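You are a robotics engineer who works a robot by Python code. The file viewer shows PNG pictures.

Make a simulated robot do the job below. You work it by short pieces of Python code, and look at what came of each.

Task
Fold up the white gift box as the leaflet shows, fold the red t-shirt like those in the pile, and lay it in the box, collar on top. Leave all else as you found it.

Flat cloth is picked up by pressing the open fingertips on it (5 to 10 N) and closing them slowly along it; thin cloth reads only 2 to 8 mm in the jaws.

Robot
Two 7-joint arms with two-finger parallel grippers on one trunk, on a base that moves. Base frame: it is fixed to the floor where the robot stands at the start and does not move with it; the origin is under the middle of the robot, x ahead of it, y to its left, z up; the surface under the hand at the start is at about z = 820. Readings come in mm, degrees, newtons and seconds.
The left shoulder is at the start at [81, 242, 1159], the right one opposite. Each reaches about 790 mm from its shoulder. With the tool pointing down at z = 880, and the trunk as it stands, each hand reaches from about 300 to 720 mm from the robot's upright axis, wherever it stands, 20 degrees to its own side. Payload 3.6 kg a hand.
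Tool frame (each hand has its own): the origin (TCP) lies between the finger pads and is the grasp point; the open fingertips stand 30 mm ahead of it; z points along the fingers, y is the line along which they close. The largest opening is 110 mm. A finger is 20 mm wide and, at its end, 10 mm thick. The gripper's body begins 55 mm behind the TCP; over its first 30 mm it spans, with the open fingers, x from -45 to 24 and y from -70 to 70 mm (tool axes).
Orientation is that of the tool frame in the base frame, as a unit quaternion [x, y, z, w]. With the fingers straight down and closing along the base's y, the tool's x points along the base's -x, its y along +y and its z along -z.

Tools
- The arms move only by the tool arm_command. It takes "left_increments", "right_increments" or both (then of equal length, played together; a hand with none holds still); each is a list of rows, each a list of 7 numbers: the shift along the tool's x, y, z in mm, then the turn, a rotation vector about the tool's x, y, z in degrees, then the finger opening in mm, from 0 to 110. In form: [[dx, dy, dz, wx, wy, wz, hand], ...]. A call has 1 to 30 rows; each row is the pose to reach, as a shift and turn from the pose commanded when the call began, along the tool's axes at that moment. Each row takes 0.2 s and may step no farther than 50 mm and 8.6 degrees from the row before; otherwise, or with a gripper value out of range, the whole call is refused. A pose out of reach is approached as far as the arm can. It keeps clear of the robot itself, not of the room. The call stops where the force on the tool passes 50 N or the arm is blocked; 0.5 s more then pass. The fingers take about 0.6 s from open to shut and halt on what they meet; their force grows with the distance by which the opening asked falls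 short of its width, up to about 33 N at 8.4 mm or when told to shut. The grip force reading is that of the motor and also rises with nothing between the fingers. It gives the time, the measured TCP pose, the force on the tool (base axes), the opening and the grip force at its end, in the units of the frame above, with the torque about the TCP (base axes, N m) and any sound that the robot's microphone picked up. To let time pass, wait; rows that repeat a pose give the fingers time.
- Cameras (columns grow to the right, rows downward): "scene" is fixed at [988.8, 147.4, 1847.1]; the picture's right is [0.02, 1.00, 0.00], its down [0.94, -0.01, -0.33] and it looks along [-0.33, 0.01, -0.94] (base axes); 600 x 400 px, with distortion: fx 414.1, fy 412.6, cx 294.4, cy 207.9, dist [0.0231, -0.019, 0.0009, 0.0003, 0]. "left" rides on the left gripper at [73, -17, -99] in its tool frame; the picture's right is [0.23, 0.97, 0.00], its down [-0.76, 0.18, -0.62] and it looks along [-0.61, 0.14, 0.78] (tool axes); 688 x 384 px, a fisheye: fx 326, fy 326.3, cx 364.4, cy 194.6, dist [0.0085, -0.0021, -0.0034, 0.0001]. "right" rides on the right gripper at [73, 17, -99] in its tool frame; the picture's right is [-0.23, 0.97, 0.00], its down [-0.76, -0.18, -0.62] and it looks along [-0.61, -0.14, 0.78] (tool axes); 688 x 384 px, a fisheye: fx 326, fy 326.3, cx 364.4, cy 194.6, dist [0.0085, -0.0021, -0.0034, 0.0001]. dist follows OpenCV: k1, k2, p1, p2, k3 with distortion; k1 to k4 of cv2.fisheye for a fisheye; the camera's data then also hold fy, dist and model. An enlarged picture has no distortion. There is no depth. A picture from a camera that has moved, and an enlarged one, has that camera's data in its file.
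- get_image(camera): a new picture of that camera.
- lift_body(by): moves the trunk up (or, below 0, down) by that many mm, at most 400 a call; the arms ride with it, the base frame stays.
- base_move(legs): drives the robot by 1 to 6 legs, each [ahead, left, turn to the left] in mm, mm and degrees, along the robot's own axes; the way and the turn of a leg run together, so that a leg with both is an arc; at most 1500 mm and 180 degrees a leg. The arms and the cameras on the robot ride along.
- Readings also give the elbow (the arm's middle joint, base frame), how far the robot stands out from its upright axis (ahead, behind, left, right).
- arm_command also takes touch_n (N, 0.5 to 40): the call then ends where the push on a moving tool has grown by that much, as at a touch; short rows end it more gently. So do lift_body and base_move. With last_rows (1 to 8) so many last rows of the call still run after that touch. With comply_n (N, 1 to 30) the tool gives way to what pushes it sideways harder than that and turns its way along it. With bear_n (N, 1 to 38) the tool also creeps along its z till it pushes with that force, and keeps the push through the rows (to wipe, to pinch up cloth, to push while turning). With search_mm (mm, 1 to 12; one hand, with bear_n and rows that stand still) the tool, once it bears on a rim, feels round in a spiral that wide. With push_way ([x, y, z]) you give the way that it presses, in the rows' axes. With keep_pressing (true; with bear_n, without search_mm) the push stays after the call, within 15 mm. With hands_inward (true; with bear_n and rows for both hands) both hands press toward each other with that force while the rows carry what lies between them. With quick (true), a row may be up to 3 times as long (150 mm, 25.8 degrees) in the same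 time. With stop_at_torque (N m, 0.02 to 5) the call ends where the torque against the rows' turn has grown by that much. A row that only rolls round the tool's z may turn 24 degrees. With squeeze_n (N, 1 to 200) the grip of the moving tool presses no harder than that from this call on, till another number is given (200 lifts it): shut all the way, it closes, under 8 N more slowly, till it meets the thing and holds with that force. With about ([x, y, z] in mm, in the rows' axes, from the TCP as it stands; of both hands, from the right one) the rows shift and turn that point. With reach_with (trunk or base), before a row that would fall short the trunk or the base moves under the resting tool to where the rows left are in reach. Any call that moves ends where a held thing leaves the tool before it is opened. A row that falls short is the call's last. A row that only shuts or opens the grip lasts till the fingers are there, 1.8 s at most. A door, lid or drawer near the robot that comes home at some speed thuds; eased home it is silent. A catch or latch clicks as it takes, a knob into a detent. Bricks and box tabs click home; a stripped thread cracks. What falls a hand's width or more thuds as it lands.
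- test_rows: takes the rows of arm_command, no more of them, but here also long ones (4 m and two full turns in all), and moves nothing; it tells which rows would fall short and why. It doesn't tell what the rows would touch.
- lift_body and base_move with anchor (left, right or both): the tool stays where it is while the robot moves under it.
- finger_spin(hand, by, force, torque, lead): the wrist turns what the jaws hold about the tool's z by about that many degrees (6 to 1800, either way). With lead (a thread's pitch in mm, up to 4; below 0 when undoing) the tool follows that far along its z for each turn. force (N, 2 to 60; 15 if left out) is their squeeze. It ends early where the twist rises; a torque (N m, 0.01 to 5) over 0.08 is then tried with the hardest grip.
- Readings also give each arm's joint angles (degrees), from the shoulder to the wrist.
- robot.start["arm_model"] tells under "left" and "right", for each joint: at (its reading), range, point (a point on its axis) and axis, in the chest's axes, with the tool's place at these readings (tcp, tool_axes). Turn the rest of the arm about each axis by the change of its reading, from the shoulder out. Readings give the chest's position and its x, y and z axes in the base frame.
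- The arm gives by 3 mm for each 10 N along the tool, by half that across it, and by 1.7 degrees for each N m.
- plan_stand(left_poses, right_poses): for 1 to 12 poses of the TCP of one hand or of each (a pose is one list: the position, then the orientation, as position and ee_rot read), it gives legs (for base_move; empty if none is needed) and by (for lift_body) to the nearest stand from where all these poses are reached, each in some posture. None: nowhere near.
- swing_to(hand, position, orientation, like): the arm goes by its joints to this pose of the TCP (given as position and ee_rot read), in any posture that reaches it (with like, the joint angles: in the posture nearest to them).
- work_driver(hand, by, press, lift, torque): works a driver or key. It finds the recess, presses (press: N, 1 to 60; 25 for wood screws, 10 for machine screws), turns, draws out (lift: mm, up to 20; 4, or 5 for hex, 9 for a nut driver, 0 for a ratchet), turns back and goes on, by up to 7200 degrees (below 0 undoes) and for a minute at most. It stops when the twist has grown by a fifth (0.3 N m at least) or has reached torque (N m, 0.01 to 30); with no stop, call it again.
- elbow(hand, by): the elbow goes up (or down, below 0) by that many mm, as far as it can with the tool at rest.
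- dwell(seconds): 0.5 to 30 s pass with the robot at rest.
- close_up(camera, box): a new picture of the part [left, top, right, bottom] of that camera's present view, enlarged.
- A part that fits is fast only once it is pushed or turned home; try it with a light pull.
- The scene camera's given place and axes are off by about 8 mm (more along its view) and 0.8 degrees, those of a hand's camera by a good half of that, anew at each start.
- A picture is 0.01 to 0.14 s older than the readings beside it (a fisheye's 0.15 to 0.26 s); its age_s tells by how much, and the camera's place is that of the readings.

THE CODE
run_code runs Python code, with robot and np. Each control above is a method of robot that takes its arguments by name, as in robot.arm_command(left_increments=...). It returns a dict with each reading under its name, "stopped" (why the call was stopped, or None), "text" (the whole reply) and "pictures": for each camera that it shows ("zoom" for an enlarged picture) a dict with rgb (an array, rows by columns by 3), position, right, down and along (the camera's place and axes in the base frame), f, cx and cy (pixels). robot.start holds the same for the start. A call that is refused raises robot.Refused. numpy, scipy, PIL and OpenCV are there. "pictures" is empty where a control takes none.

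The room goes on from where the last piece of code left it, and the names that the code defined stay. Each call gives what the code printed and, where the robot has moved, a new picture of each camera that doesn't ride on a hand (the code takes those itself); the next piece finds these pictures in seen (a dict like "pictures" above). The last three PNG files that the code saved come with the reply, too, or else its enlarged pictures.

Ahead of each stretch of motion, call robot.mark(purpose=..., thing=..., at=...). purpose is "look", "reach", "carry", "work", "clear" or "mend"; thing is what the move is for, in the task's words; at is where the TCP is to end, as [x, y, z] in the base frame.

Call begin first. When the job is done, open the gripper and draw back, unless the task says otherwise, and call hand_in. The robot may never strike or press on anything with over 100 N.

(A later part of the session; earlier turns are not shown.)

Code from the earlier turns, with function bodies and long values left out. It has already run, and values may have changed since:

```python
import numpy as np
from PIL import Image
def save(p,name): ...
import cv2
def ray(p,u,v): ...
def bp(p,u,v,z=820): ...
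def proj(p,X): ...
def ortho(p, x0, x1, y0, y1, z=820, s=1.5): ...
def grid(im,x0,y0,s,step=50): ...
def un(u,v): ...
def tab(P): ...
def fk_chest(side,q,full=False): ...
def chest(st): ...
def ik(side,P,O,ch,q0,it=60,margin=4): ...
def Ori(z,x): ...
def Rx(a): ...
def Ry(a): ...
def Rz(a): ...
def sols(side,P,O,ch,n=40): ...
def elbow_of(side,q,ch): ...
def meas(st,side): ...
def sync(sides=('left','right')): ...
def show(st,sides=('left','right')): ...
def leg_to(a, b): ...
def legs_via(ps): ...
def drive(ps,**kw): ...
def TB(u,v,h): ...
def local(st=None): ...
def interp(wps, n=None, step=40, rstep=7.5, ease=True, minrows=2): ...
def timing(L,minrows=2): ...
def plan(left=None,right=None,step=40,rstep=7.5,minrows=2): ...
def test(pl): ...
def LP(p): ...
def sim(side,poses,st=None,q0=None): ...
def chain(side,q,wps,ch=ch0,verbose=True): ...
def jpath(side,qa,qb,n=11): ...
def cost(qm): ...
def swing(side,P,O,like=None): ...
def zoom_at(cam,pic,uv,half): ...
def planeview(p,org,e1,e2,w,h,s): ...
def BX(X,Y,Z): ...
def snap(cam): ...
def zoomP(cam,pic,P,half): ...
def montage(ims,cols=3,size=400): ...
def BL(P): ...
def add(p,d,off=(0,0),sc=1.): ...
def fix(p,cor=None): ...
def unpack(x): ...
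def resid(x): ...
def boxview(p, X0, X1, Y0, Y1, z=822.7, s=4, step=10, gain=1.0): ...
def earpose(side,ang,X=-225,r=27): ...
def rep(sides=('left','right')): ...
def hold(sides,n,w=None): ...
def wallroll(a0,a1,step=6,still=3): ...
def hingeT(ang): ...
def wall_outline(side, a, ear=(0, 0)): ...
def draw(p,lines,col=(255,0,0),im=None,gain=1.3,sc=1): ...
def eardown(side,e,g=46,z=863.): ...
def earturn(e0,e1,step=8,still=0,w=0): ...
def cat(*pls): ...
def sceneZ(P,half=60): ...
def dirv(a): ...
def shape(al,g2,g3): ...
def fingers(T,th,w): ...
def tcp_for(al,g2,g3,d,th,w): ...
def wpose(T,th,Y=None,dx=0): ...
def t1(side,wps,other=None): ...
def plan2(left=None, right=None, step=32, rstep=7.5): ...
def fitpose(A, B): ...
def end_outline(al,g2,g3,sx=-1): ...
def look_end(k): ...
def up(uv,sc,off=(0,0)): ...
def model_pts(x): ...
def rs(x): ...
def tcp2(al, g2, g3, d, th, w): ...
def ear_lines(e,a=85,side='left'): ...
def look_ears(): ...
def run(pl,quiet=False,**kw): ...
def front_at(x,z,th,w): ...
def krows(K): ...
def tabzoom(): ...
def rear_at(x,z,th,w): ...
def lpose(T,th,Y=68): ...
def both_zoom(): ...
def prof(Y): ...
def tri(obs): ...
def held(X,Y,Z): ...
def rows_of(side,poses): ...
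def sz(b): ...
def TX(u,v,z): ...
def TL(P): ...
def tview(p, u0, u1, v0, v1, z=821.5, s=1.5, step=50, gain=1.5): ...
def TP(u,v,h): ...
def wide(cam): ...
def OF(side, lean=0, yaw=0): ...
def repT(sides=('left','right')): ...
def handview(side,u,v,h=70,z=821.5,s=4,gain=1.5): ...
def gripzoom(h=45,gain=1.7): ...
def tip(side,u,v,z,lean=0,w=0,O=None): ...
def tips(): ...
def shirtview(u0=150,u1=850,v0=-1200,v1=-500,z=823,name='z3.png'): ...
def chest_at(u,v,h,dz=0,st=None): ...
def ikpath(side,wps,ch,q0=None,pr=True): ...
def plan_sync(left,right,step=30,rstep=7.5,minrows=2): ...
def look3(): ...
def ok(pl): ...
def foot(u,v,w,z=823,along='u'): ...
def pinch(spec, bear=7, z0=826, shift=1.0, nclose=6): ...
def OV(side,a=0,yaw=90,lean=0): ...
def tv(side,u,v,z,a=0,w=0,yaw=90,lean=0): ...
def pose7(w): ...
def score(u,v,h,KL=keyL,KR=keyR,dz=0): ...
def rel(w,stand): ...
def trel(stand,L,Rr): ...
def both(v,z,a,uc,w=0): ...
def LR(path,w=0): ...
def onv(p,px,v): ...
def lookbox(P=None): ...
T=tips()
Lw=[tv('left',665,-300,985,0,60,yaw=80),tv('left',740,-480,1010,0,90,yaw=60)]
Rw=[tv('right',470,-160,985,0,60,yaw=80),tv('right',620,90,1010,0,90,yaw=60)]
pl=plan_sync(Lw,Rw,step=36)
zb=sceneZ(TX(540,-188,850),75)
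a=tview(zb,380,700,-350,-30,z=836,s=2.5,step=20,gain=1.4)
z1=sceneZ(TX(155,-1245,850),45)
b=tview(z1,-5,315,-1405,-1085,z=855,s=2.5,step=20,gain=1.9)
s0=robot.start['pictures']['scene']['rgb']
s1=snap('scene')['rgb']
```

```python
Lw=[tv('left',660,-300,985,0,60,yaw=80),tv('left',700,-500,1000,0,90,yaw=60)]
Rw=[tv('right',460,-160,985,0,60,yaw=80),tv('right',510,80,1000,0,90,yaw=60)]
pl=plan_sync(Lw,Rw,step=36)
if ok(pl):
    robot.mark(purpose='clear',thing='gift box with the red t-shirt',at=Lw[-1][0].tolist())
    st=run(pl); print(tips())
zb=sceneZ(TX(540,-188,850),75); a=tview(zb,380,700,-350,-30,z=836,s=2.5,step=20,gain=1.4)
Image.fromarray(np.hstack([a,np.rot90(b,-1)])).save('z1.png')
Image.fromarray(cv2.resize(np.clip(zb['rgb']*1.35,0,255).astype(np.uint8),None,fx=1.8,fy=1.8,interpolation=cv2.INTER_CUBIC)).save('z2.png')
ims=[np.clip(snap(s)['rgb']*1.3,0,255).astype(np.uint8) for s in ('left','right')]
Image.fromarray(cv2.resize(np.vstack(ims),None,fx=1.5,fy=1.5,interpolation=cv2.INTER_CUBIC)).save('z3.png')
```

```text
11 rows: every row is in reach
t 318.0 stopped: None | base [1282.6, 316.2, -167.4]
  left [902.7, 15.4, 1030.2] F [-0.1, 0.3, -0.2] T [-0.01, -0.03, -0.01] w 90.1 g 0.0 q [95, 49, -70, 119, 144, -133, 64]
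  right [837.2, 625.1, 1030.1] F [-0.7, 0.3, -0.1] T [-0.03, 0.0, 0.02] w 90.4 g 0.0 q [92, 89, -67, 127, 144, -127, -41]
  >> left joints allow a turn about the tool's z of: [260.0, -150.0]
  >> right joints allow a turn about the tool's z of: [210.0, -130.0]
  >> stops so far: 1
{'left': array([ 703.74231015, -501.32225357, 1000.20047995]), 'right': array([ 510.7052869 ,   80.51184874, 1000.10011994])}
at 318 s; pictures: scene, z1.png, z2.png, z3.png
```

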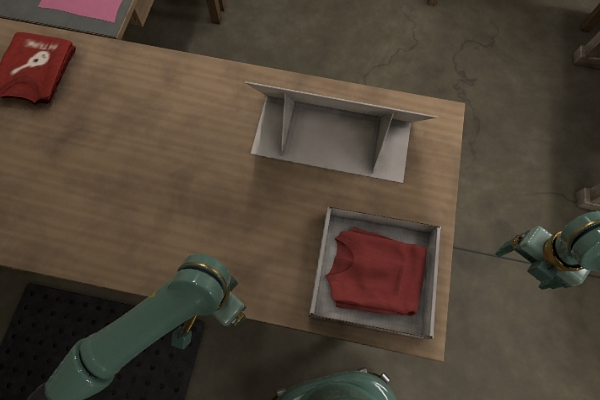

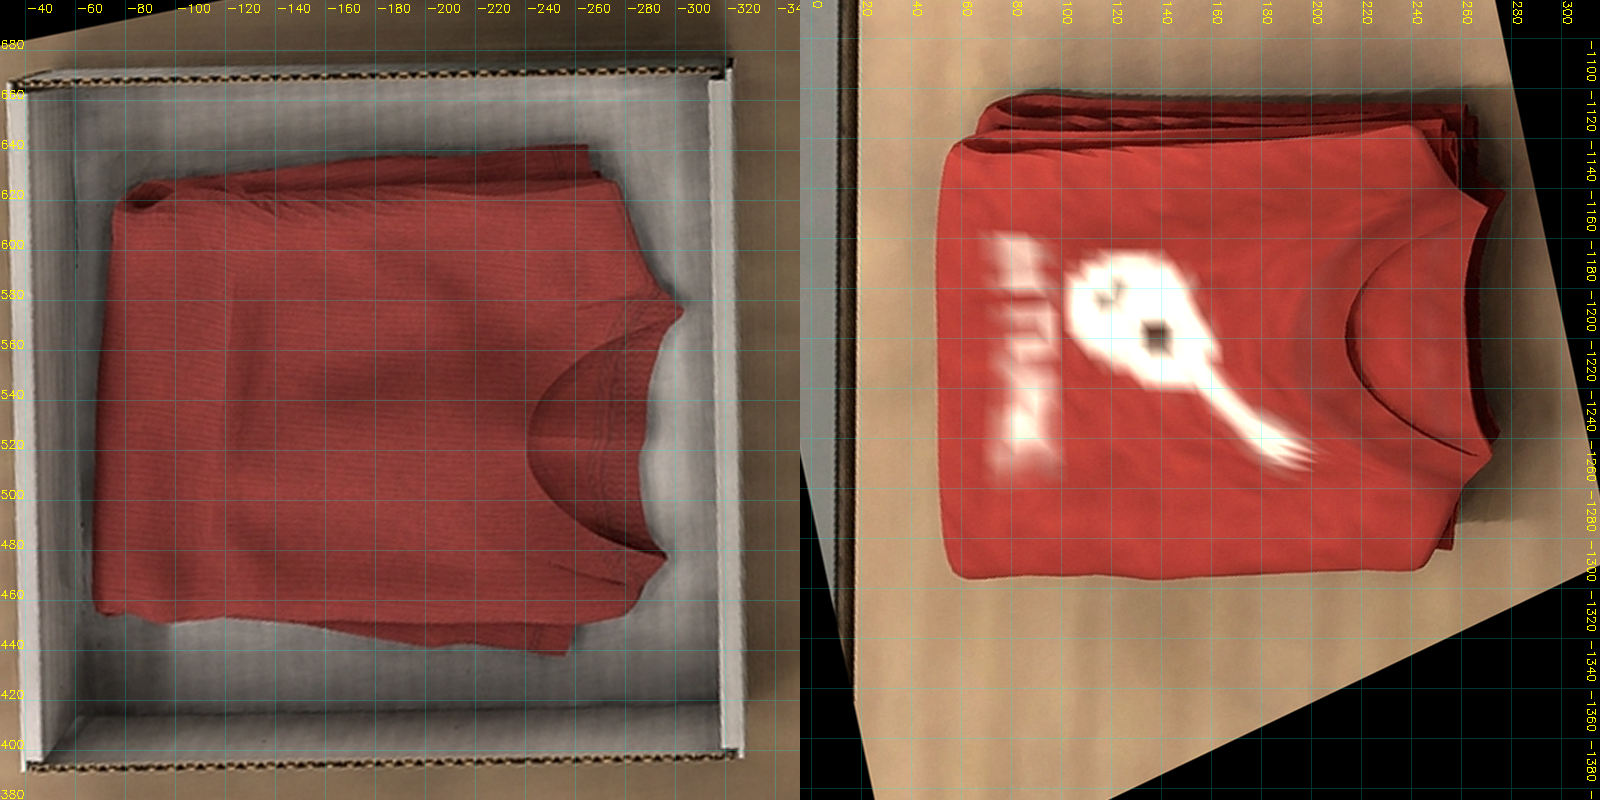

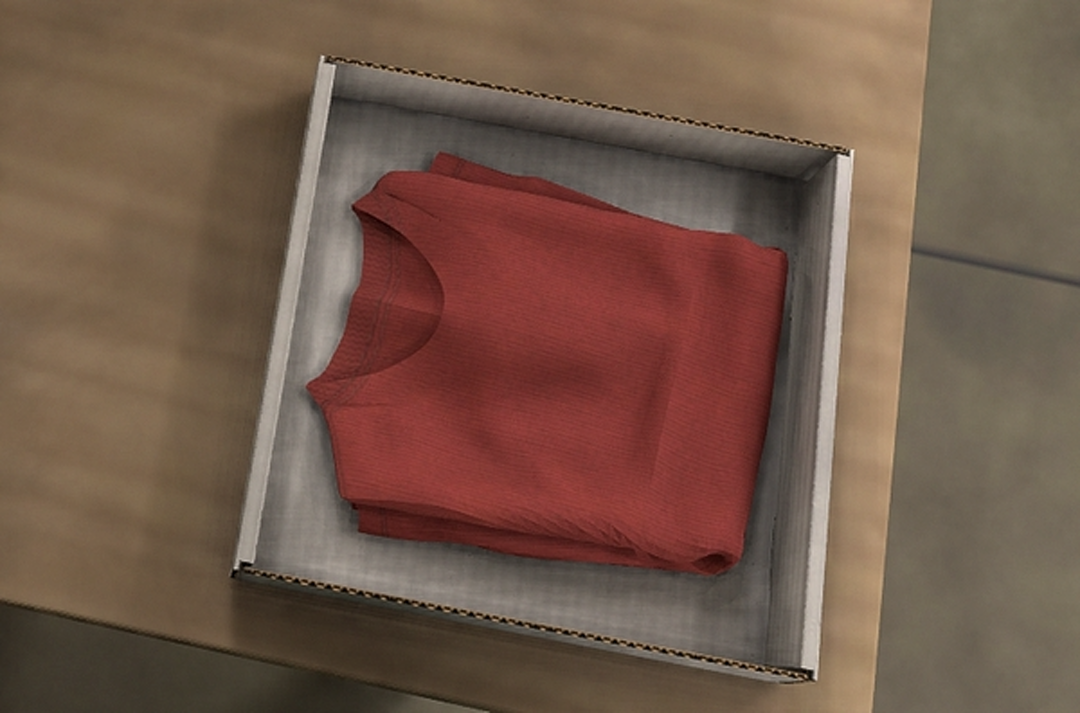

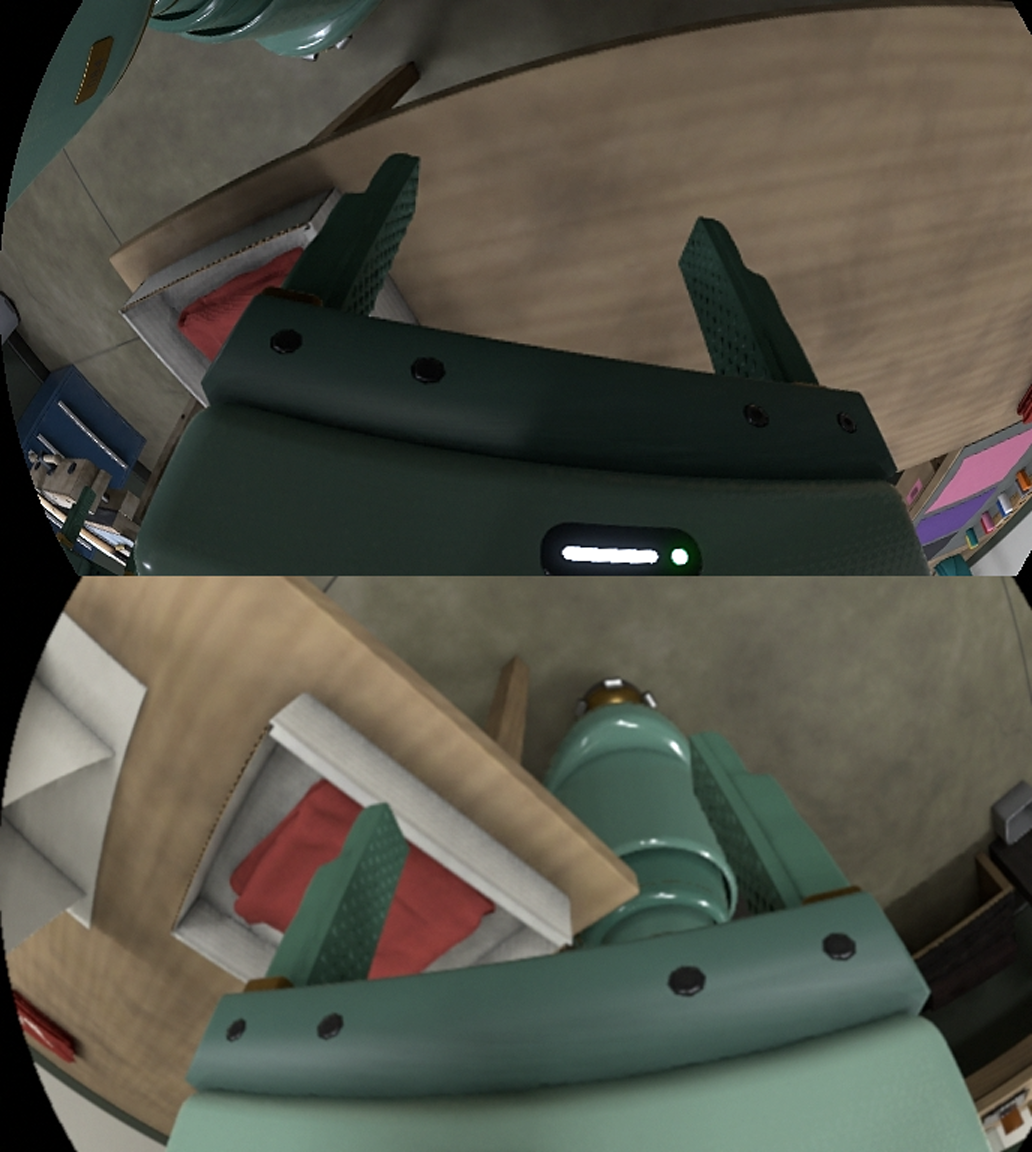

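Request:
hand_in()

```text
Handed in.
```

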